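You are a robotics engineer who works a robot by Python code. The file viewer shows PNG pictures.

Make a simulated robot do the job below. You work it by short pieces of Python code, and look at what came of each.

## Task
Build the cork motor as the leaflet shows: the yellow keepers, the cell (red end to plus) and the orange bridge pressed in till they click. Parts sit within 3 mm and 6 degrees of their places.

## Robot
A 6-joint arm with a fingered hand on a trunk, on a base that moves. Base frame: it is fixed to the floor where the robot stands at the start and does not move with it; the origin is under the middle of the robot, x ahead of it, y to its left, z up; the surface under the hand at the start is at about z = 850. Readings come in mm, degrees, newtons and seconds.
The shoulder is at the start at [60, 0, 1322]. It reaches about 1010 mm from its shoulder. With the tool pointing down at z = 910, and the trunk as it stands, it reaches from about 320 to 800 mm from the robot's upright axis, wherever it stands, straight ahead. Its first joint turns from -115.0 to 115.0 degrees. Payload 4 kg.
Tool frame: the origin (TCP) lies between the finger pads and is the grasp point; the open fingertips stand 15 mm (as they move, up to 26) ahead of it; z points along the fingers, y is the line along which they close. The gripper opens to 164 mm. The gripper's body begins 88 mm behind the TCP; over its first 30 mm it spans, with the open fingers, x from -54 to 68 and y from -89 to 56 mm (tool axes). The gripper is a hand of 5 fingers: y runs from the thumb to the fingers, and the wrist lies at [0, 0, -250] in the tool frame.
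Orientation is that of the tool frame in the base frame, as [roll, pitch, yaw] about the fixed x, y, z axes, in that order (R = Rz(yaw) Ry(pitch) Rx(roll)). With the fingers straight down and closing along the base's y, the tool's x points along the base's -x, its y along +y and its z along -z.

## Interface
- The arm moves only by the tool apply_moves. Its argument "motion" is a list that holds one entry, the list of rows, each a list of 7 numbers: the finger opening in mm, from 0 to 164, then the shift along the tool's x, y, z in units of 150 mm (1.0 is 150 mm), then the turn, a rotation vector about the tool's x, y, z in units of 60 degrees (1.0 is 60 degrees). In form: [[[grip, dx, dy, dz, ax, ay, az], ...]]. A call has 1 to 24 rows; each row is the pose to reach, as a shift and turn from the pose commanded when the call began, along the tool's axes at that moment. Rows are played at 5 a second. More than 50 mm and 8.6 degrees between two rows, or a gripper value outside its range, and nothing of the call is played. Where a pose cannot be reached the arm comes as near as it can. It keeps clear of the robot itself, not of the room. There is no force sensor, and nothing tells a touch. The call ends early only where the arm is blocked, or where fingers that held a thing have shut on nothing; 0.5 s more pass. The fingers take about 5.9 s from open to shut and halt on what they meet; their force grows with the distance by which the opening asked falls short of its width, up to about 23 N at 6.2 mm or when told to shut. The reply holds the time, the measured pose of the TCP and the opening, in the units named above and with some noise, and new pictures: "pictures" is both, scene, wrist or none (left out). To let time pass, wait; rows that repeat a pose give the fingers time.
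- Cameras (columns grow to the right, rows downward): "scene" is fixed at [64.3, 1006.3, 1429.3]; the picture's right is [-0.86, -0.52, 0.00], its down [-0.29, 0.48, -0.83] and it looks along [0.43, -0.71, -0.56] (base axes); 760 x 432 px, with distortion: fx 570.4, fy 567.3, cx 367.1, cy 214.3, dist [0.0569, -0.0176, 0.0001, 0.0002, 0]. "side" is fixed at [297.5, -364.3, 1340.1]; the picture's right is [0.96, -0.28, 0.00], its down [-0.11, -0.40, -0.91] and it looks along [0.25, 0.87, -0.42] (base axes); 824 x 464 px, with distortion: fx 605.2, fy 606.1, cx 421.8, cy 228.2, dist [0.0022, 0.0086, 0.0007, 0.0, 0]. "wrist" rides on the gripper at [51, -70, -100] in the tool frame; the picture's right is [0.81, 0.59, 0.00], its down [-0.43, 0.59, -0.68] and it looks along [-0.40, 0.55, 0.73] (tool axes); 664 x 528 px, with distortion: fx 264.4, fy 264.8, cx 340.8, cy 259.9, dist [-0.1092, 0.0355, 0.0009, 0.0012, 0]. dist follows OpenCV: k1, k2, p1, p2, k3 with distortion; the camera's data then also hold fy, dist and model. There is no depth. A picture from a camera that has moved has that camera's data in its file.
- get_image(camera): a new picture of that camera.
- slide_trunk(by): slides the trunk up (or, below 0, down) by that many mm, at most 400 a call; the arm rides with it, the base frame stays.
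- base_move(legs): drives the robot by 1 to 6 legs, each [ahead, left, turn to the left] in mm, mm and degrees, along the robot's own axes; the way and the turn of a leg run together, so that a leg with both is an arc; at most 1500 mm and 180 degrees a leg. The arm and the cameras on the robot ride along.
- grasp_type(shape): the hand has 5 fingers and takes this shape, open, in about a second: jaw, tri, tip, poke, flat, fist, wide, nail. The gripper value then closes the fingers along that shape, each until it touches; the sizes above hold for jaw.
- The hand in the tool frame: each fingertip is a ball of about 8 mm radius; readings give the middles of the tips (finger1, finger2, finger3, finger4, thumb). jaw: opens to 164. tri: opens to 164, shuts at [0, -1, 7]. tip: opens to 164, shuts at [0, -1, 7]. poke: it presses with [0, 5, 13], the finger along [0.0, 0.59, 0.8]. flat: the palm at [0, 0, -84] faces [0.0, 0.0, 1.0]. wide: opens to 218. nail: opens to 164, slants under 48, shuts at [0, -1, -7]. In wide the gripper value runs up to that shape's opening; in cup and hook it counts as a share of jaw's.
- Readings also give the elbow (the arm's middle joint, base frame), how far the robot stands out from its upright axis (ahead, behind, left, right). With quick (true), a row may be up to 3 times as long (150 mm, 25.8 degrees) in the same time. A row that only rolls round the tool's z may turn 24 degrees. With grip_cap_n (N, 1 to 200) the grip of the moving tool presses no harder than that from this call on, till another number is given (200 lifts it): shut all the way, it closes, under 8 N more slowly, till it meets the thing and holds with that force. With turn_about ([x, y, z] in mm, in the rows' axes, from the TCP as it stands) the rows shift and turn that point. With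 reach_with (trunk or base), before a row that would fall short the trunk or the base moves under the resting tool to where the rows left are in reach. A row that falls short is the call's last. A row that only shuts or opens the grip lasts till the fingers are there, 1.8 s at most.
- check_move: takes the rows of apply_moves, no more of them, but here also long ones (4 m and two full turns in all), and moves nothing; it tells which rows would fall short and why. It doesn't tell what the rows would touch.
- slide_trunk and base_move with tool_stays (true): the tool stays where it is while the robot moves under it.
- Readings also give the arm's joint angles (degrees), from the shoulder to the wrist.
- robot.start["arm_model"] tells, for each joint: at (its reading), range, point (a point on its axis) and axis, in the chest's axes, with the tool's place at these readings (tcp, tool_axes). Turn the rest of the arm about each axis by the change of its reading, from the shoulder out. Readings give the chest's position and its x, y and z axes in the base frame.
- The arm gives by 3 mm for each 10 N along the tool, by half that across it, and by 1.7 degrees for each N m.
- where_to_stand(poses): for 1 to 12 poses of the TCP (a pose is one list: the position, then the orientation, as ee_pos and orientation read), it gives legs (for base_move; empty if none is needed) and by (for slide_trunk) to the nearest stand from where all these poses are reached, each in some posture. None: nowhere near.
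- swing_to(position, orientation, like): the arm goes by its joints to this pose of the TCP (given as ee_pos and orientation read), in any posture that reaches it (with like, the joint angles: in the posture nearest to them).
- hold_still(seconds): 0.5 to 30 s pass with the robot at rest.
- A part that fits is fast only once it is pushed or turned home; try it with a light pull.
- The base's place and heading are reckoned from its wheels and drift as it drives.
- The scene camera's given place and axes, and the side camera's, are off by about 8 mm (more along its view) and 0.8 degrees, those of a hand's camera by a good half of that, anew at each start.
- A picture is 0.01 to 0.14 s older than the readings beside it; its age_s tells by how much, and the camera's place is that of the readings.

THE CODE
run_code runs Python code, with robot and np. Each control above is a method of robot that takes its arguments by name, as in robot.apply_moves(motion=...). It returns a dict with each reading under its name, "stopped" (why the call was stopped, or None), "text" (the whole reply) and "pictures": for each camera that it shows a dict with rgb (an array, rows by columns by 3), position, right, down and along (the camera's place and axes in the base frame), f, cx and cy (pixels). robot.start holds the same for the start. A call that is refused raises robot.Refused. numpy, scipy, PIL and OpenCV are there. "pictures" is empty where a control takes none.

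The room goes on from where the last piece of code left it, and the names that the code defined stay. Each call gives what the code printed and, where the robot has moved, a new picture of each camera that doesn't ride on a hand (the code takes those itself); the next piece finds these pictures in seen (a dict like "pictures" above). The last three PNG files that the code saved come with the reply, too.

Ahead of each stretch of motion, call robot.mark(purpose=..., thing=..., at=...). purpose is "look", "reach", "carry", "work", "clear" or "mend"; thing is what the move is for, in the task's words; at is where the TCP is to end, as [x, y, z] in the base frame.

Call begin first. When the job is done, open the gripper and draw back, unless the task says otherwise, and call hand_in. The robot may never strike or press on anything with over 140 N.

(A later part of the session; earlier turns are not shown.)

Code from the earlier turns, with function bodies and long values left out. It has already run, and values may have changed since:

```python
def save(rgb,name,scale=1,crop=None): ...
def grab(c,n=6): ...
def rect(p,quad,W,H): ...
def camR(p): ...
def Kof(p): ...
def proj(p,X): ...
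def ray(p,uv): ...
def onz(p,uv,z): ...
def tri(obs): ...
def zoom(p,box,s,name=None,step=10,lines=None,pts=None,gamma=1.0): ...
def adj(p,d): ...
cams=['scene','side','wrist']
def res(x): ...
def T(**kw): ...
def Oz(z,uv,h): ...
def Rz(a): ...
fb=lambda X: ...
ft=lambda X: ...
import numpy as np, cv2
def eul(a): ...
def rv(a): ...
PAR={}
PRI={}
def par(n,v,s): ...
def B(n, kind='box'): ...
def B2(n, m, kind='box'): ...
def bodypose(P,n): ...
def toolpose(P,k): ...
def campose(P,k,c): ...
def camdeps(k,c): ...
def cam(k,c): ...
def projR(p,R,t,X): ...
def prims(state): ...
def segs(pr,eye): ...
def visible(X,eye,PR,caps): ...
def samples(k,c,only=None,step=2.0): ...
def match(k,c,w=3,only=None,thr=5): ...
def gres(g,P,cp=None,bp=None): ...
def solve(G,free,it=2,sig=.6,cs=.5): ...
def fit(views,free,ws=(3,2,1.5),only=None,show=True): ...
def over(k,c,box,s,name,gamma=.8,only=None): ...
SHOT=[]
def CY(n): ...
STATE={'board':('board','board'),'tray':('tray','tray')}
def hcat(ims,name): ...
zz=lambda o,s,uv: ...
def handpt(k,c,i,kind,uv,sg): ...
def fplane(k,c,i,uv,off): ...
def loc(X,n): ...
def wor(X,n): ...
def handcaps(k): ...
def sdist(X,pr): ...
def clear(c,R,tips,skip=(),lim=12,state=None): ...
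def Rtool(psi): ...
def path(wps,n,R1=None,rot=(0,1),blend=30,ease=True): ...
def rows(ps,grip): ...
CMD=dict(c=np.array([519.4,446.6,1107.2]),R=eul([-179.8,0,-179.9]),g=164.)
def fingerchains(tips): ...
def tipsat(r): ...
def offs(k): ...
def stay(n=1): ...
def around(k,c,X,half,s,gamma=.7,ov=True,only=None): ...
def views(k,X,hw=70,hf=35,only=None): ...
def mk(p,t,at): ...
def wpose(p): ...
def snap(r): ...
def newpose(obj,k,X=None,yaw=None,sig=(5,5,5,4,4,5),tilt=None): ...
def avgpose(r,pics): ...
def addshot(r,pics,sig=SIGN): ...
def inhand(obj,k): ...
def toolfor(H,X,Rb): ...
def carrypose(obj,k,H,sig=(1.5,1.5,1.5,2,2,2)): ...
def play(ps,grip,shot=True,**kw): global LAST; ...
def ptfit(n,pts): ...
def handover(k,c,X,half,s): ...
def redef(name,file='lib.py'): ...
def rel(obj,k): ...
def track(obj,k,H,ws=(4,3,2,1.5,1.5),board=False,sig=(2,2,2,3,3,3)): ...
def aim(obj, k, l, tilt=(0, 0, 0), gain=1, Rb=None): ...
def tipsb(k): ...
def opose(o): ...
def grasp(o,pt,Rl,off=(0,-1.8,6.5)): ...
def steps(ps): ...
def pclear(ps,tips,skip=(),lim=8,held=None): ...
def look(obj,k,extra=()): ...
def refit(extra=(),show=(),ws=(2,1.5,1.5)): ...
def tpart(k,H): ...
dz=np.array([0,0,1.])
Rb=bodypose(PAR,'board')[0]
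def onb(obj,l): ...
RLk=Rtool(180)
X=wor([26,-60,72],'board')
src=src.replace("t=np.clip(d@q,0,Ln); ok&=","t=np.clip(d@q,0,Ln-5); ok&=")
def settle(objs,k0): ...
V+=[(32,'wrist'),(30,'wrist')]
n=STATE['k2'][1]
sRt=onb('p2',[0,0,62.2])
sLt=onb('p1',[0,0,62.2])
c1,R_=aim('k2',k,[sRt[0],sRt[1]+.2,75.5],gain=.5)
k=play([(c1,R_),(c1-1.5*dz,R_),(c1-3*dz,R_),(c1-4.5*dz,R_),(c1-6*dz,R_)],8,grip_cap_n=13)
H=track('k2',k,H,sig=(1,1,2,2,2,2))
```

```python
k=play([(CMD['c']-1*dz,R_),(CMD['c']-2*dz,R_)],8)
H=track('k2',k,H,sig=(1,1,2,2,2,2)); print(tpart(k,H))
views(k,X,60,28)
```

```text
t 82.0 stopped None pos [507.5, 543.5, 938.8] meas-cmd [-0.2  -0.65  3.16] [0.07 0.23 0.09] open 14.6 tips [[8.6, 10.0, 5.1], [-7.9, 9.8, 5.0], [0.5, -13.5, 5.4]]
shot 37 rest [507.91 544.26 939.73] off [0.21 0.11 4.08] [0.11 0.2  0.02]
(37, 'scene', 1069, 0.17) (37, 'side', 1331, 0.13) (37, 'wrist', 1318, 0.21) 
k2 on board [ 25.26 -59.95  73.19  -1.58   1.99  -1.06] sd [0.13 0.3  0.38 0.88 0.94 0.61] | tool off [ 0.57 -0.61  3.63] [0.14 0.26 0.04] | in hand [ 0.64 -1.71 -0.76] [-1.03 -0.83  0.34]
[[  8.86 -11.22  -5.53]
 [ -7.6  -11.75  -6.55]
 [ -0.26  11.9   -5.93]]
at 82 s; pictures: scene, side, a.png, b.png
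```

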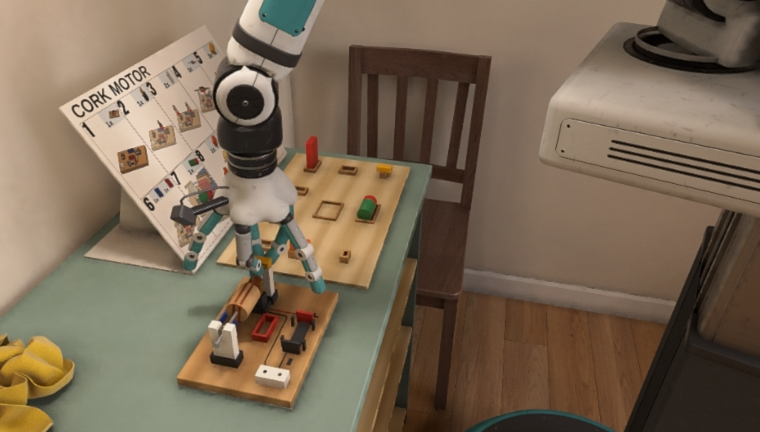

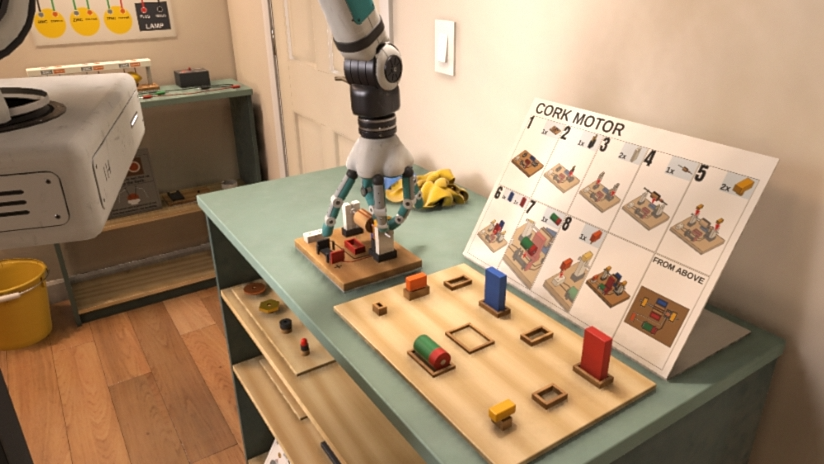

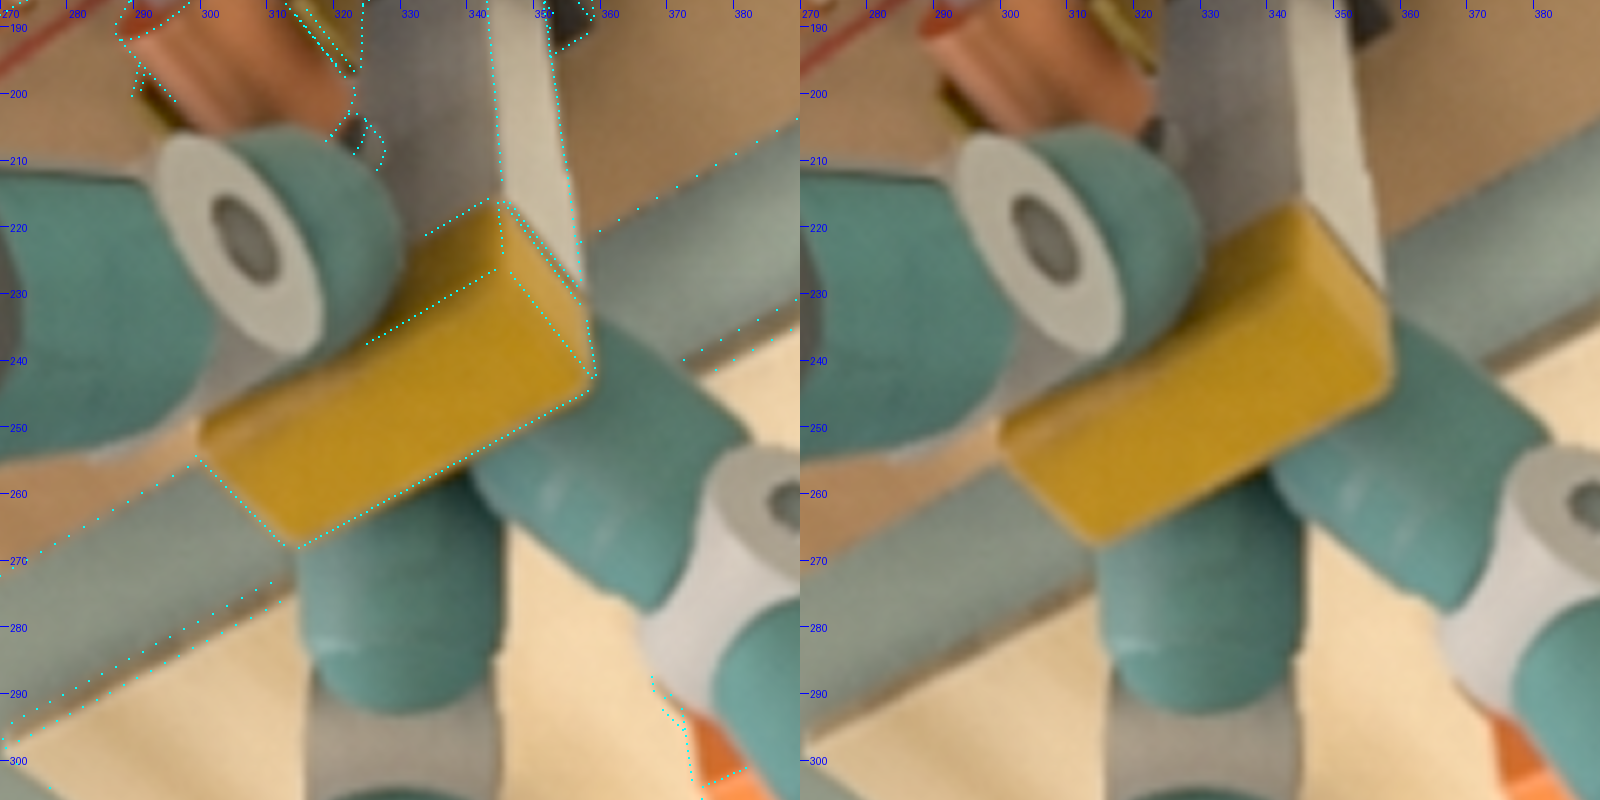

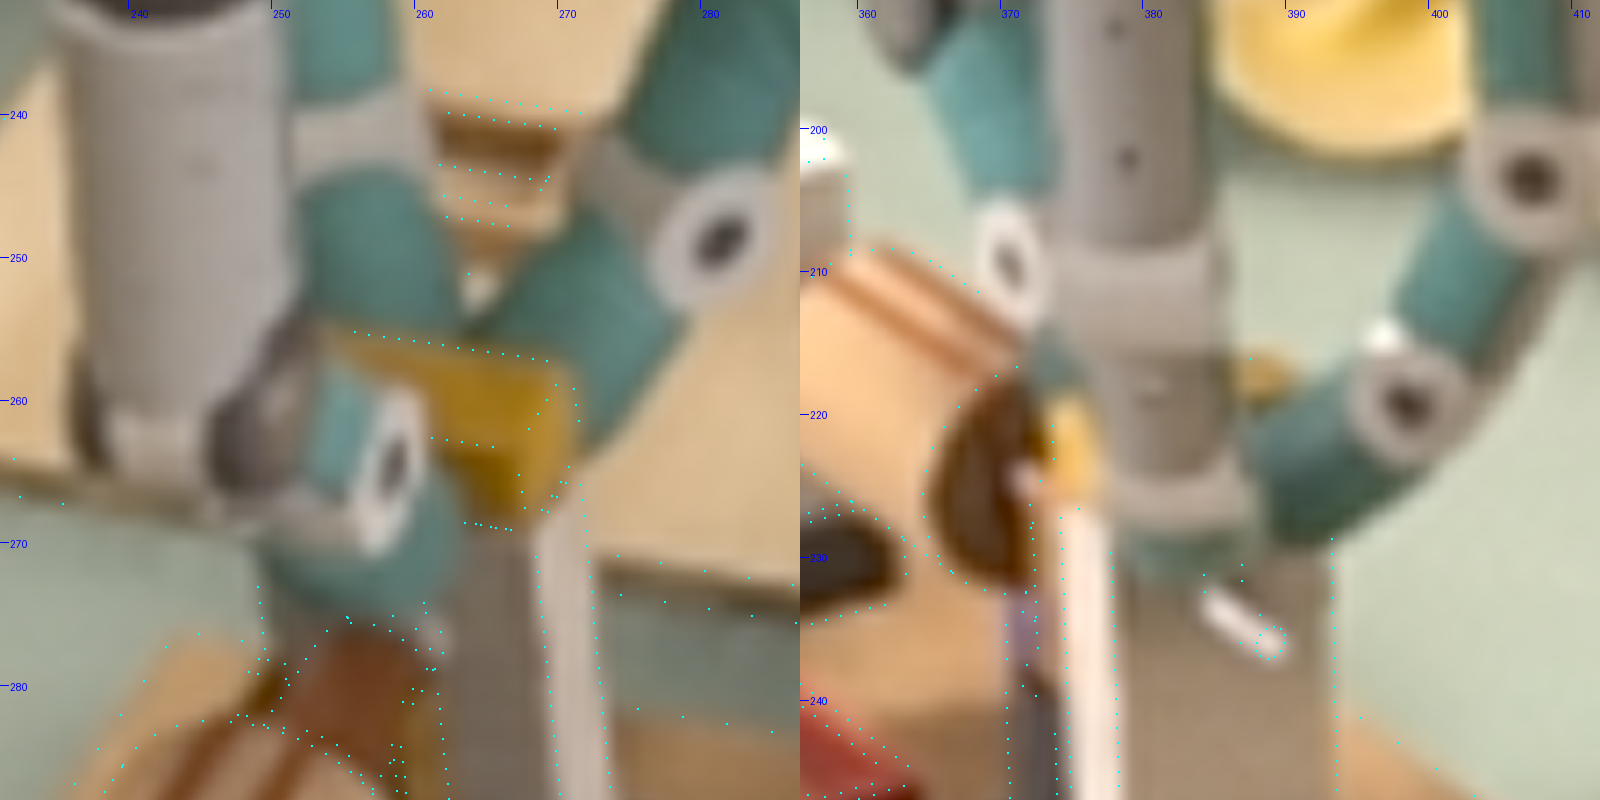

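```python
c0=CMD['c'].copy(); k_press=k
mk('work','yellow keeper (light pull)',c0+8*dz)
k=play([(c0+3*dz,R_),(c0+6*dz,R_),(c0+8*dz,R_)],8)
def multi(objs,k,ws=(4,3,2,1.5,1.5),sig=(2,2,3,2,2,2)):
    ns=[newpose(o_,k,sig=sig) for o_ in objs]
    fit([(k,'wrist')],['n%d'%k],ws=(4,3,2,1.5),only=[o for o in STATE if o not in objs],show=False)
    fit([(k,c) for c in cams],ns,ws=ws,only=objs,show=False)
    fit([(k,c) for c in cams],ns+['n%d'%k],ws=(1.5,1.5),show=False)
    for o_ in objs: print(o_,rel(o_,k))
    print('tool off',offs(k)[0])
multi(['k2','p2','rotor'],k)
views(k,X,60,28)
hcat([around(j,'side',wor([26,-60,40],'board'),32,12,ov=False) for j in(k_press,k)],'c.png')
```

```text
t 82.9 stopped None pos [507.1, 542.6, 943.3] meas-cmd [-0.6  -1.55 -0.34] [0.04 0.33 0.09] open 14.5 tips [[7.9, 10.7, 5.3], [-7.2, 10.4, 6.6], [0.5, -13.5, 5.4]]
shot 38 rest [507.39 542.44 943.63] off [-0.31 -1.71 -0.01] [0.02 0.33 0.07]
k2 [ 24.49 -60.5   76.16  -0.74   1.71  -1.2 ]
p2 [ 25.38 -59.42   1.9    1.23  -0.79  -0.35]
rotor [24.78  0.33 49.64 -1.12  0.28 -0.36]
tool off [-0.06 -1.41 -0.37]
at 83 s; pictures: scene, side, a.png, b.png, c.png
```

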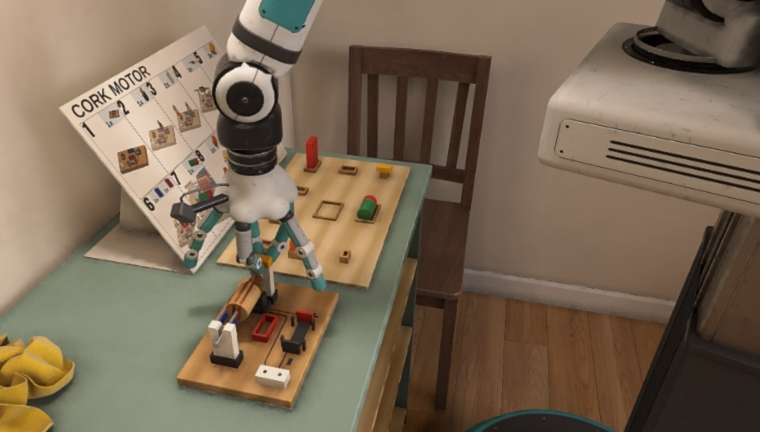

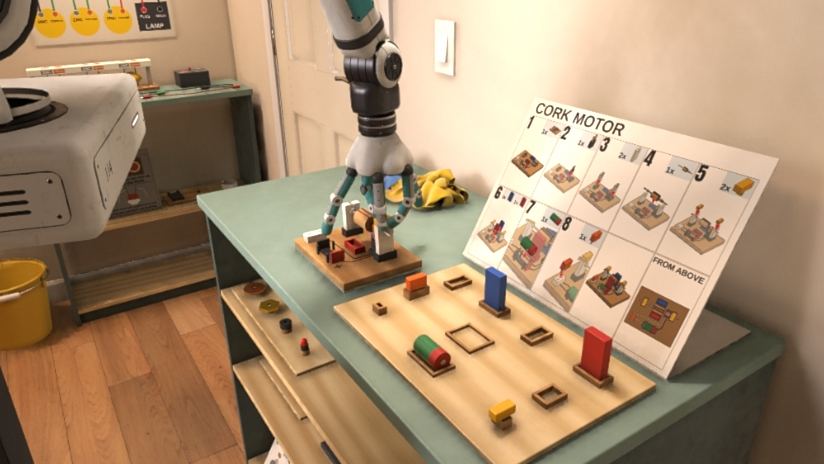

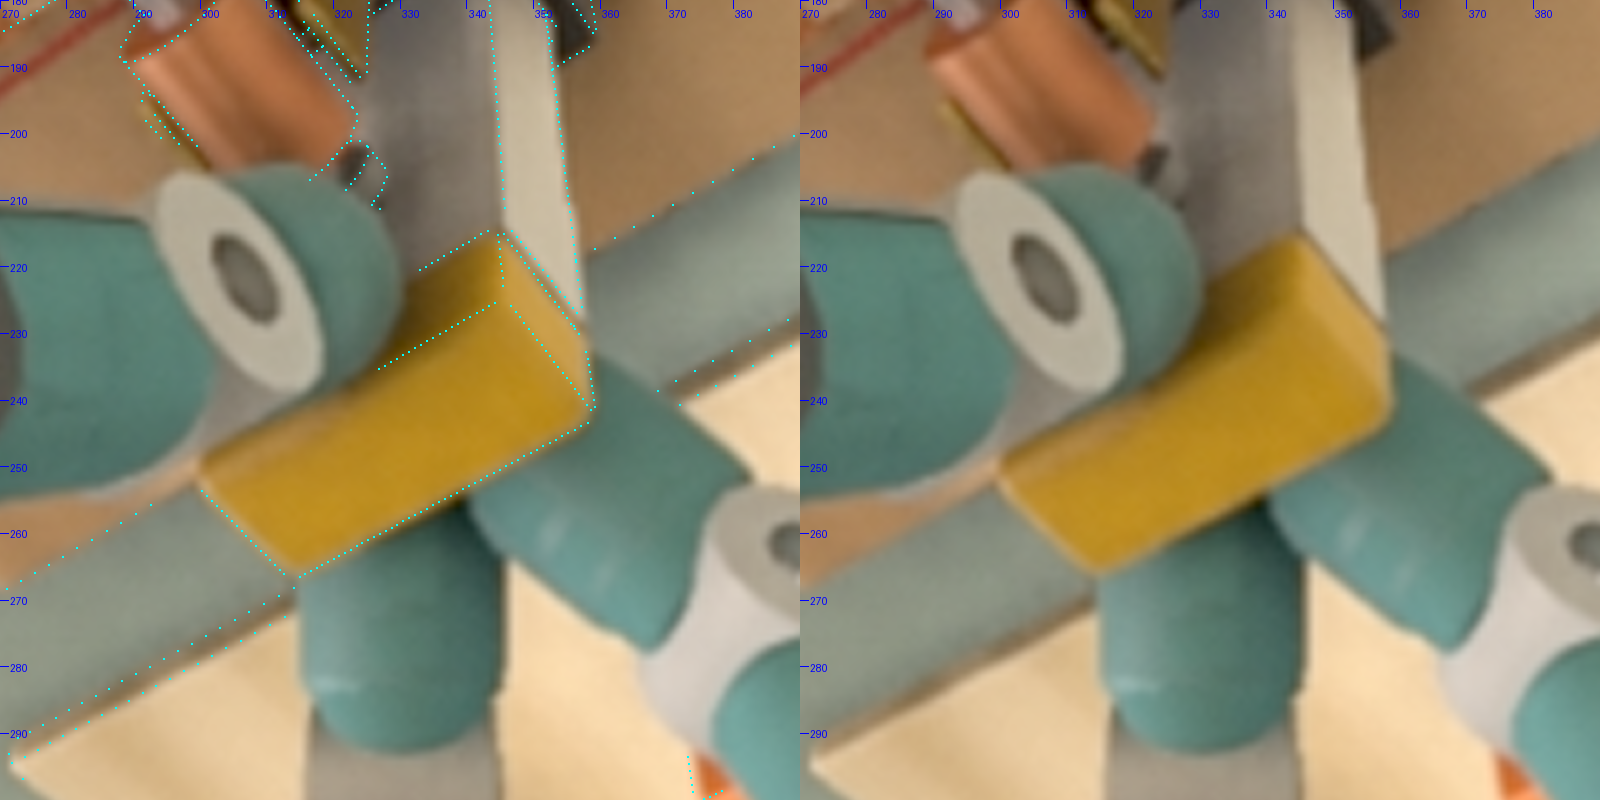

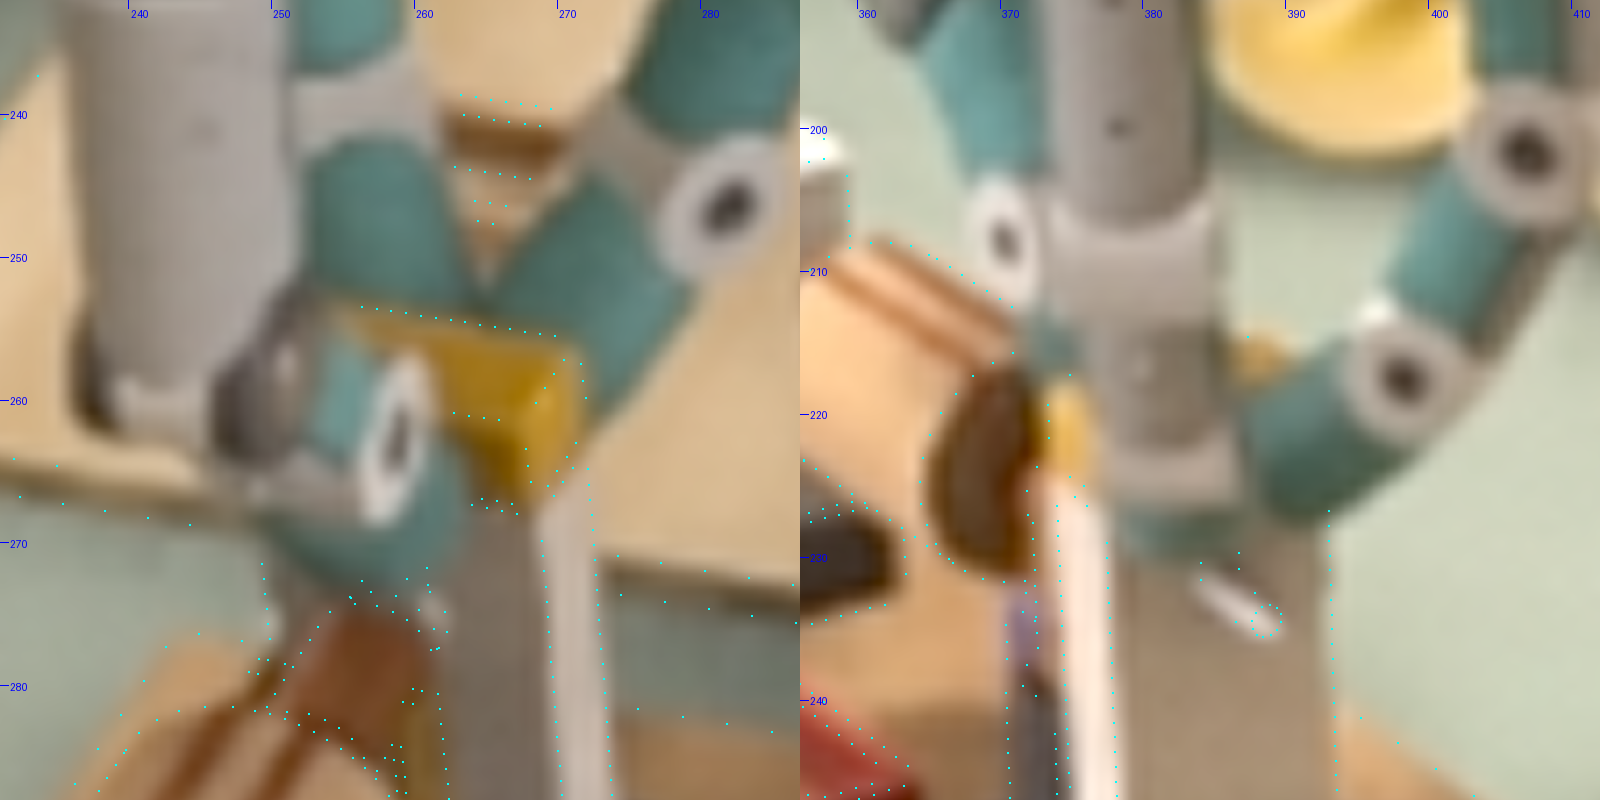

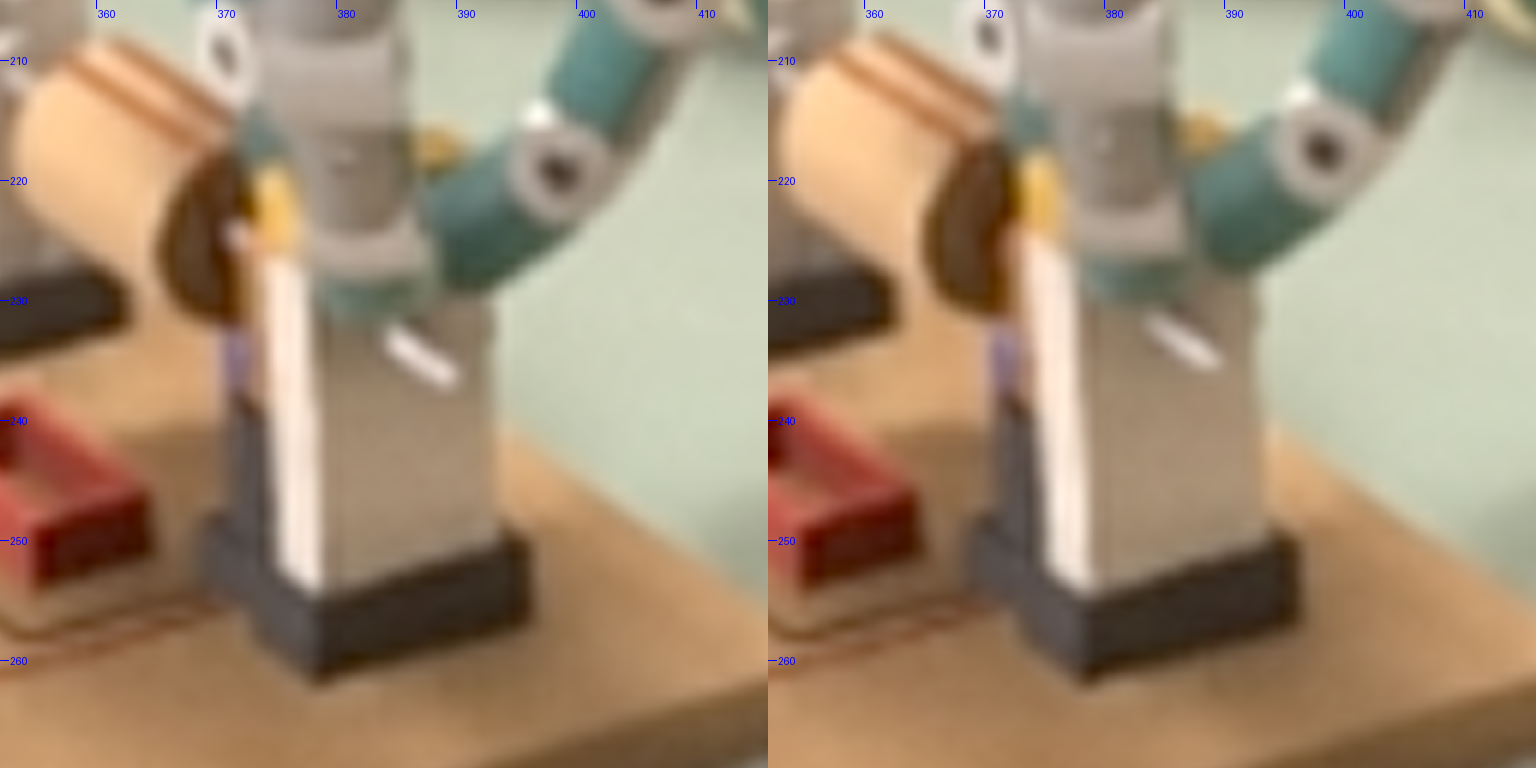

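```python
c1=CMD['c']-3.4*dz+Rb@[.5,.3,0]
mk('work','yellow keeper',c1)
play([((c1+CMD['c'])/2,R_),(c1,R_)],8,shot=False)
mk('clear','yellow keeper',c1)
k=play(stay(1),25)
for o_ in('p2','rotor'): STATE[o_]=SHOT[34]['state'][o_]
PAR[STATE['k2'][1]][2]-=3
multi(['k2','p2','rotor'],k)
views(k,X,60,28)
tg,Rg=grasp('k1',[0,0,-5.2],RLk,(0,-1.6,6.3)); o=np.array([.3,-.8,-.2])
ps=path([CMD['c']+[0,0,30],np.r_[tg[:2],950],tg-o],22,Rg,rot=(.17,.8),blend=[20,42]); pc=pclear(ps,tipsat(20.5),lim=8); print(steps(ps),pc)
assert min(d[0] for key,d in pc)>1 and steps(ps)[0]<49 and rel('k2',k)[2]<74.3
mk('reach','yellow keeper',tg)
k=play(ps,25)
o,oR=look('k1',k); H=inhand('k1',k); print(tpart(k,H),H[1])
over(k,'wrist',(240,150,420,300),7,'c.png')
```

```text
t 83.6 stopped None pos [508.3, 542.5, 940.6] meas-cmd [ 0.21 -2.08  0.36] [0.04 0.33 0.09] open 14.1 tips [[8.4, 10.3, 5.2], [-7.2, 10.4, 6.6], [0.5, -13.5, 5.4]]
t 85.1 stopped None pos [508.2, 541.8, 940.9] meas-cmd [ 0.11 -2.78  0.66] [-0.05  0.3   0.08] open 24.6 tips [[11.3, 15.0, 6.4], [-11.6, 16.2, 6.5], [0.3, -20.4, 6.2]]
shot 39 rest [508.25 542.45 940.47] off [ 0.16 -2.13  0.23] [-0.04  0.28  0.03]
k2 [ 26.16 -60.54  73.48  -2.54   2.11  -0.76]
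p2 [ 25.7  -59.46  -0.66   1.4    0.2   -0.51]
rotor [25.36 -0.01 48.25  0.16  0.21  0.1 ]
tool off [ 0.59 -2.1  -0.02]
(np.float64(33.6), np.float64(0.2)) [((1, 'k2', 0), (1.1, 0)), ((2, 'k2', 0), (2.0, 0)), ((1, 'tray', 9), (2.3, 21)), ((2, 'k1', 0), (2.4, 21)), ((1, 'k1', 0), (2.4, 21)), ((2, 'tray', 9), (2.5, 21)), ((4, 'tray', 9), (3.6, 21)), ((1, 'p2', 0), (3.9, 0)), ((2, 'p2', 0), (4.1, 0)), ((4, 'rotor', 2), (4.8, 0)), ((4, 'k1', 0), (4.8, 20)), ((4, 'k2', 0), (5.4, 1)), ((1, 'p2', 2), (5.9, 0)), ((2, 'p2', 2), (6.4, 0)), ((4, 'p2', 0), (7.7, 0)), ((4, 'p2', 2), (7.7, 0)), ((4, 'brush', 1), (7.8, 0))]
t 90.0 stopped None pos [541.8, 123.4, 881.7] meas-cmd [ 0.33 -3.05 -1.09] [ 0.28 -0.23  0.25] open 25.3 tips [[11.3, 15.0, 6.4], [-12.1, 15.5, 7.0], [-0.1, -20.9, 5.9]]
shot 40 rest [542.64 124.14 881.84] off [ 1.18 -2.32 -0.95] [ 0.32 -0.22  0.2 ]
k1 [541.46 127.17 881.45  -0.22   0.01  17.44] [0.07 0.09 0.1  0.27 0.26 0.38] tool off [ 1.29 -2.78 -0.75] [ 0.24 -0.09  0.16] n [ 0.11 -0.47  0.2  -0.09  0.12 -0.04]
[[ 11.39 -18.77  -5.88]
 [-12.01 -19.09  -6.58]
 [  0.26  17.21  -5.18]] [-0.21 -3.73  0.6 ]
at 90 s; pictures: scene, side, a.png, b.png, c.png
```

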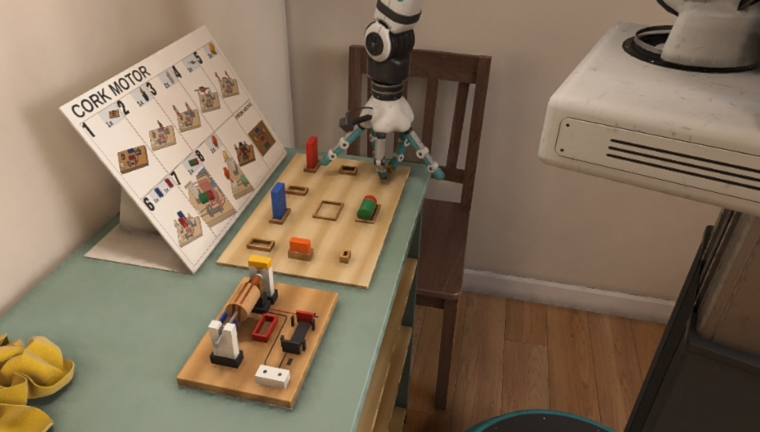

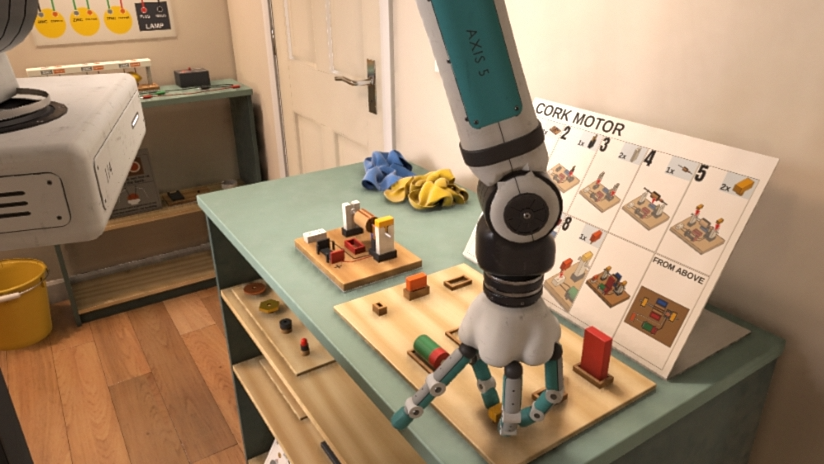

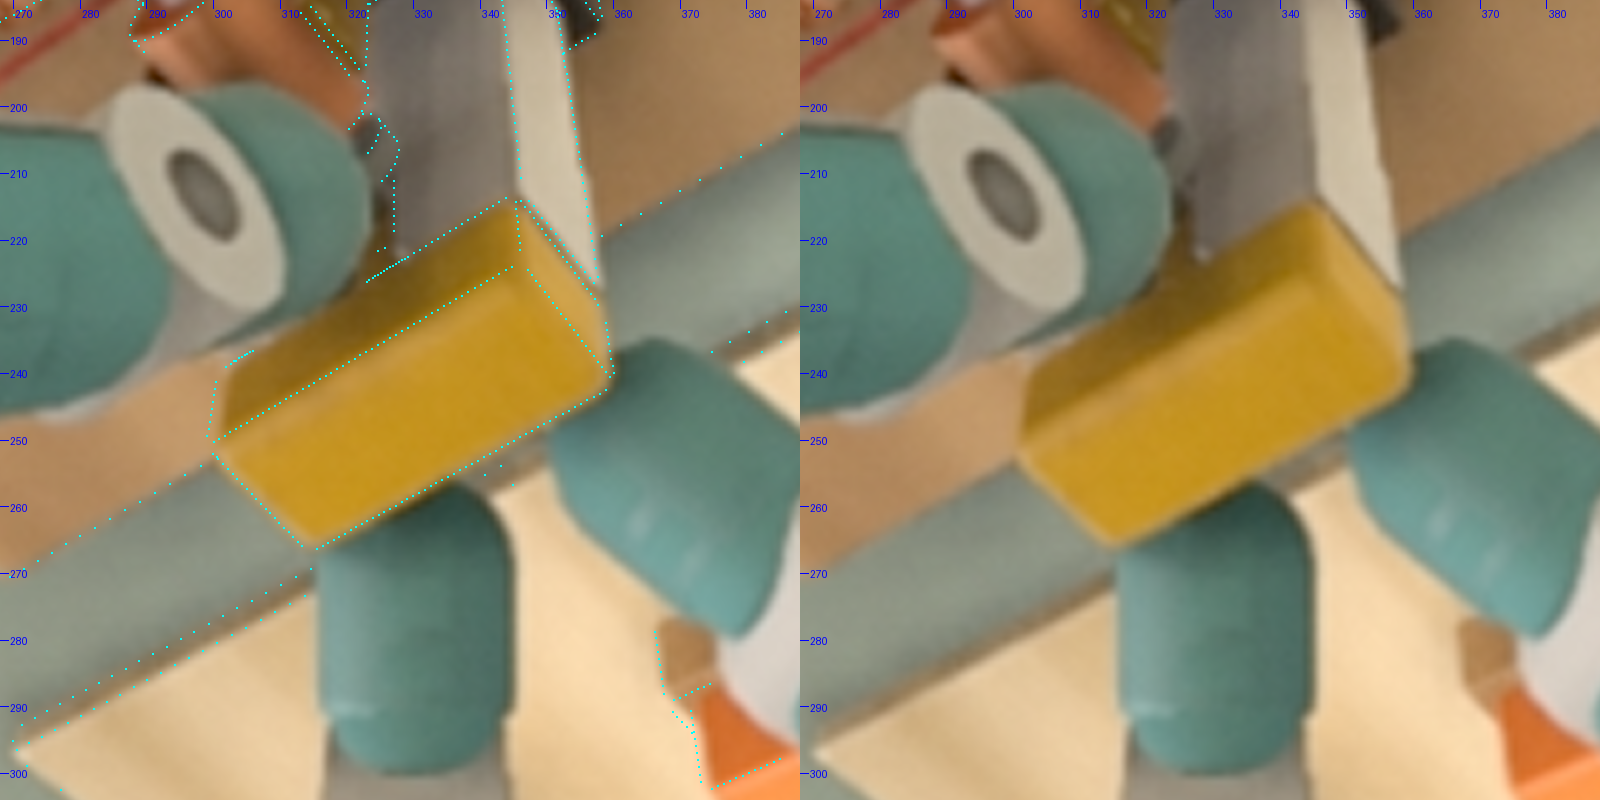

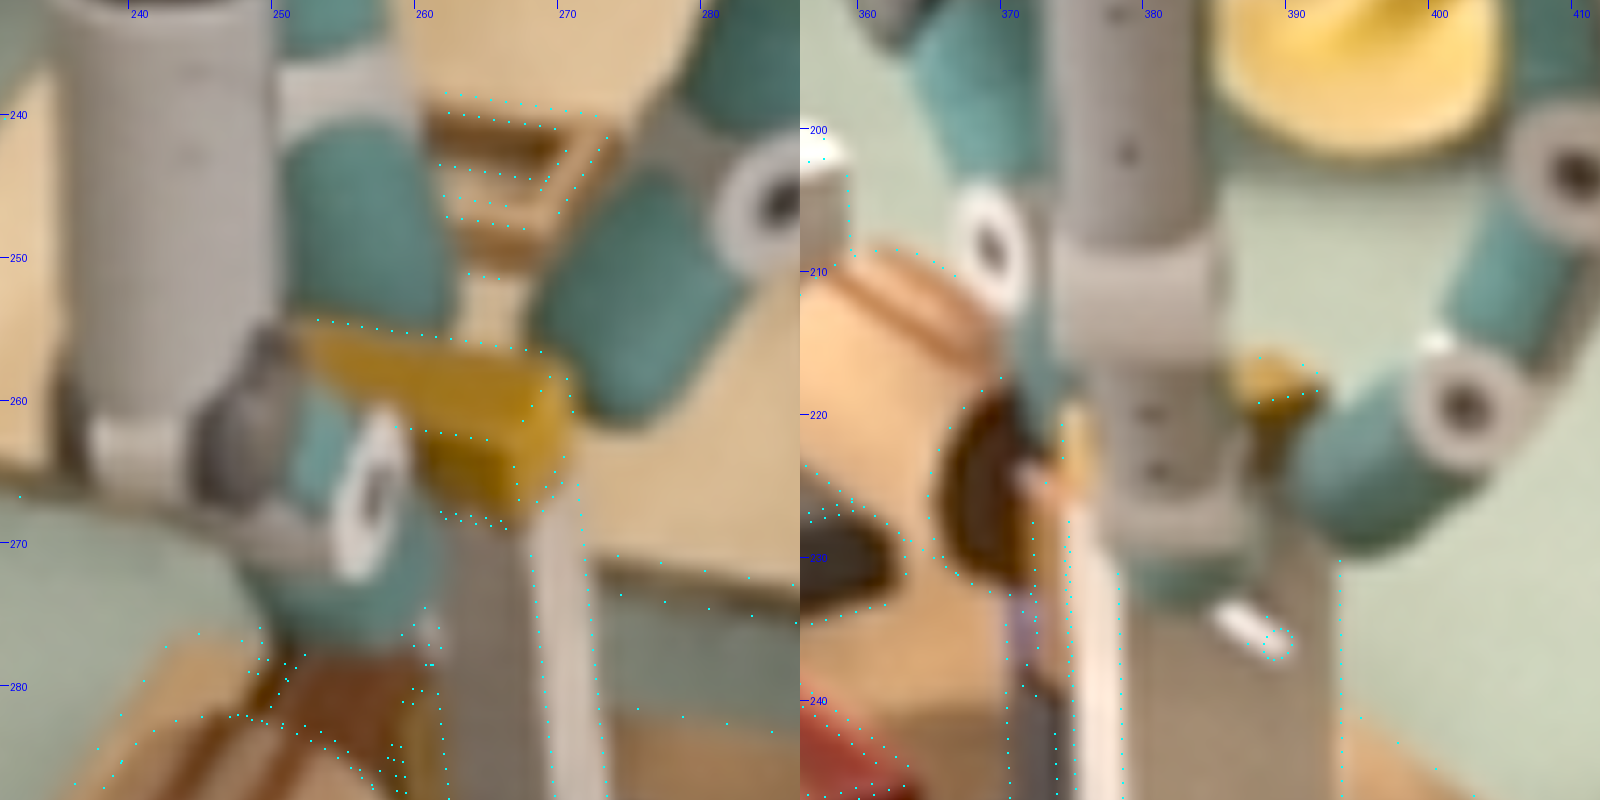

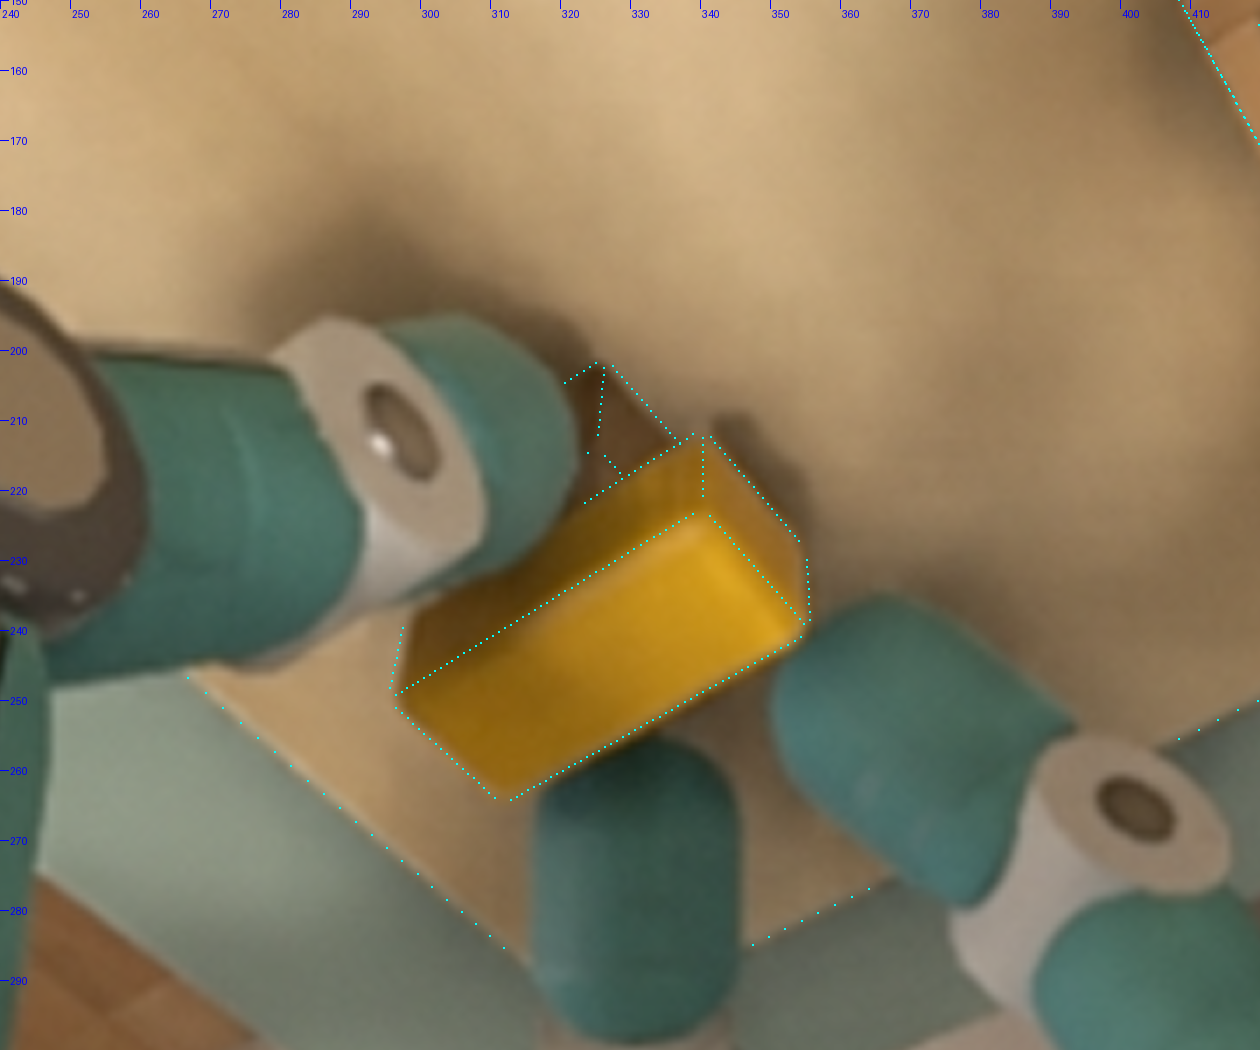

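```python
for o_ in('k2','p2'): n_=STATE[o_][1]; PRI[n_][0][3:5]=0; PRI[n_][1][3:5]=.7
fit([(40,'scene'),(40,'side'),(39,'wrist')],[STATE[o_][1] for o_ in('k2','p2')],ws=(2,1.5,1.5)); print(rel('k2',40),rel('p2',40))
hcat([around(40,c,X,22,17,ov=False) for c in('scene','side')],'c.png')
c1=CMD['c']+Rb@[-.3,1.7,.5]
k=play([(c1,CMD['R'])]*3,[22,8,8],grip_cap_n=8)
H=track('k1',k,None,sig=(2,2,2,2,2,3)); print(tpart(k,H))
views(k,tg-[0,0,10],60,30)
```

```text
(40, 'scene', 1294, 0.16) (40, 'side', 941, 0.15) (39, 'wrist', 1375, 0.18) 
[ 25.97 -60.47  73.64  -1.19   0.28   0.28] [ 25.61 -60.02  -0.48   0.65   0.32  -0.58]
t 91.6 stopped None pos [540.7, 124.8, 883.2] meas-cmd [ 0.01 -3.19 -0.09] [ 0.28 -0.23  0.25] open 14.8 tips [[8.4, 10.7, 5.5], [-7.4, 11.1, 5.9], [-0.6, -15.3, 6.2]]
shot 41 rest [541.43 125.99 883.14] off [ 0.74 -2.01 -0.15] [ 0.26 -0.2   0.17]
(41, 'scene', 1286, 0.15) (41, 'side', 943, 0.16) (41, 'wrist', 514, 0.33) 
k1 on board [ -63.69 -470.19   16.15   -0.64    1.13   -0.56] sd [0.12 0.21 0.28 0.7  0.74 0.58] | tool off [ 0.68 -1.97  1.06] [ 0.22  0.29 -0.38] | in hand [-0.05 -0.9   1.41] 
[[  8.58 -11.48  -4.15]
 [ -7.21 -11.96  -4.79]
 [ -0.56  14.47  -4.56]]
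at 92 s; pictures: scene, side, c.png, a.png, b.png
```

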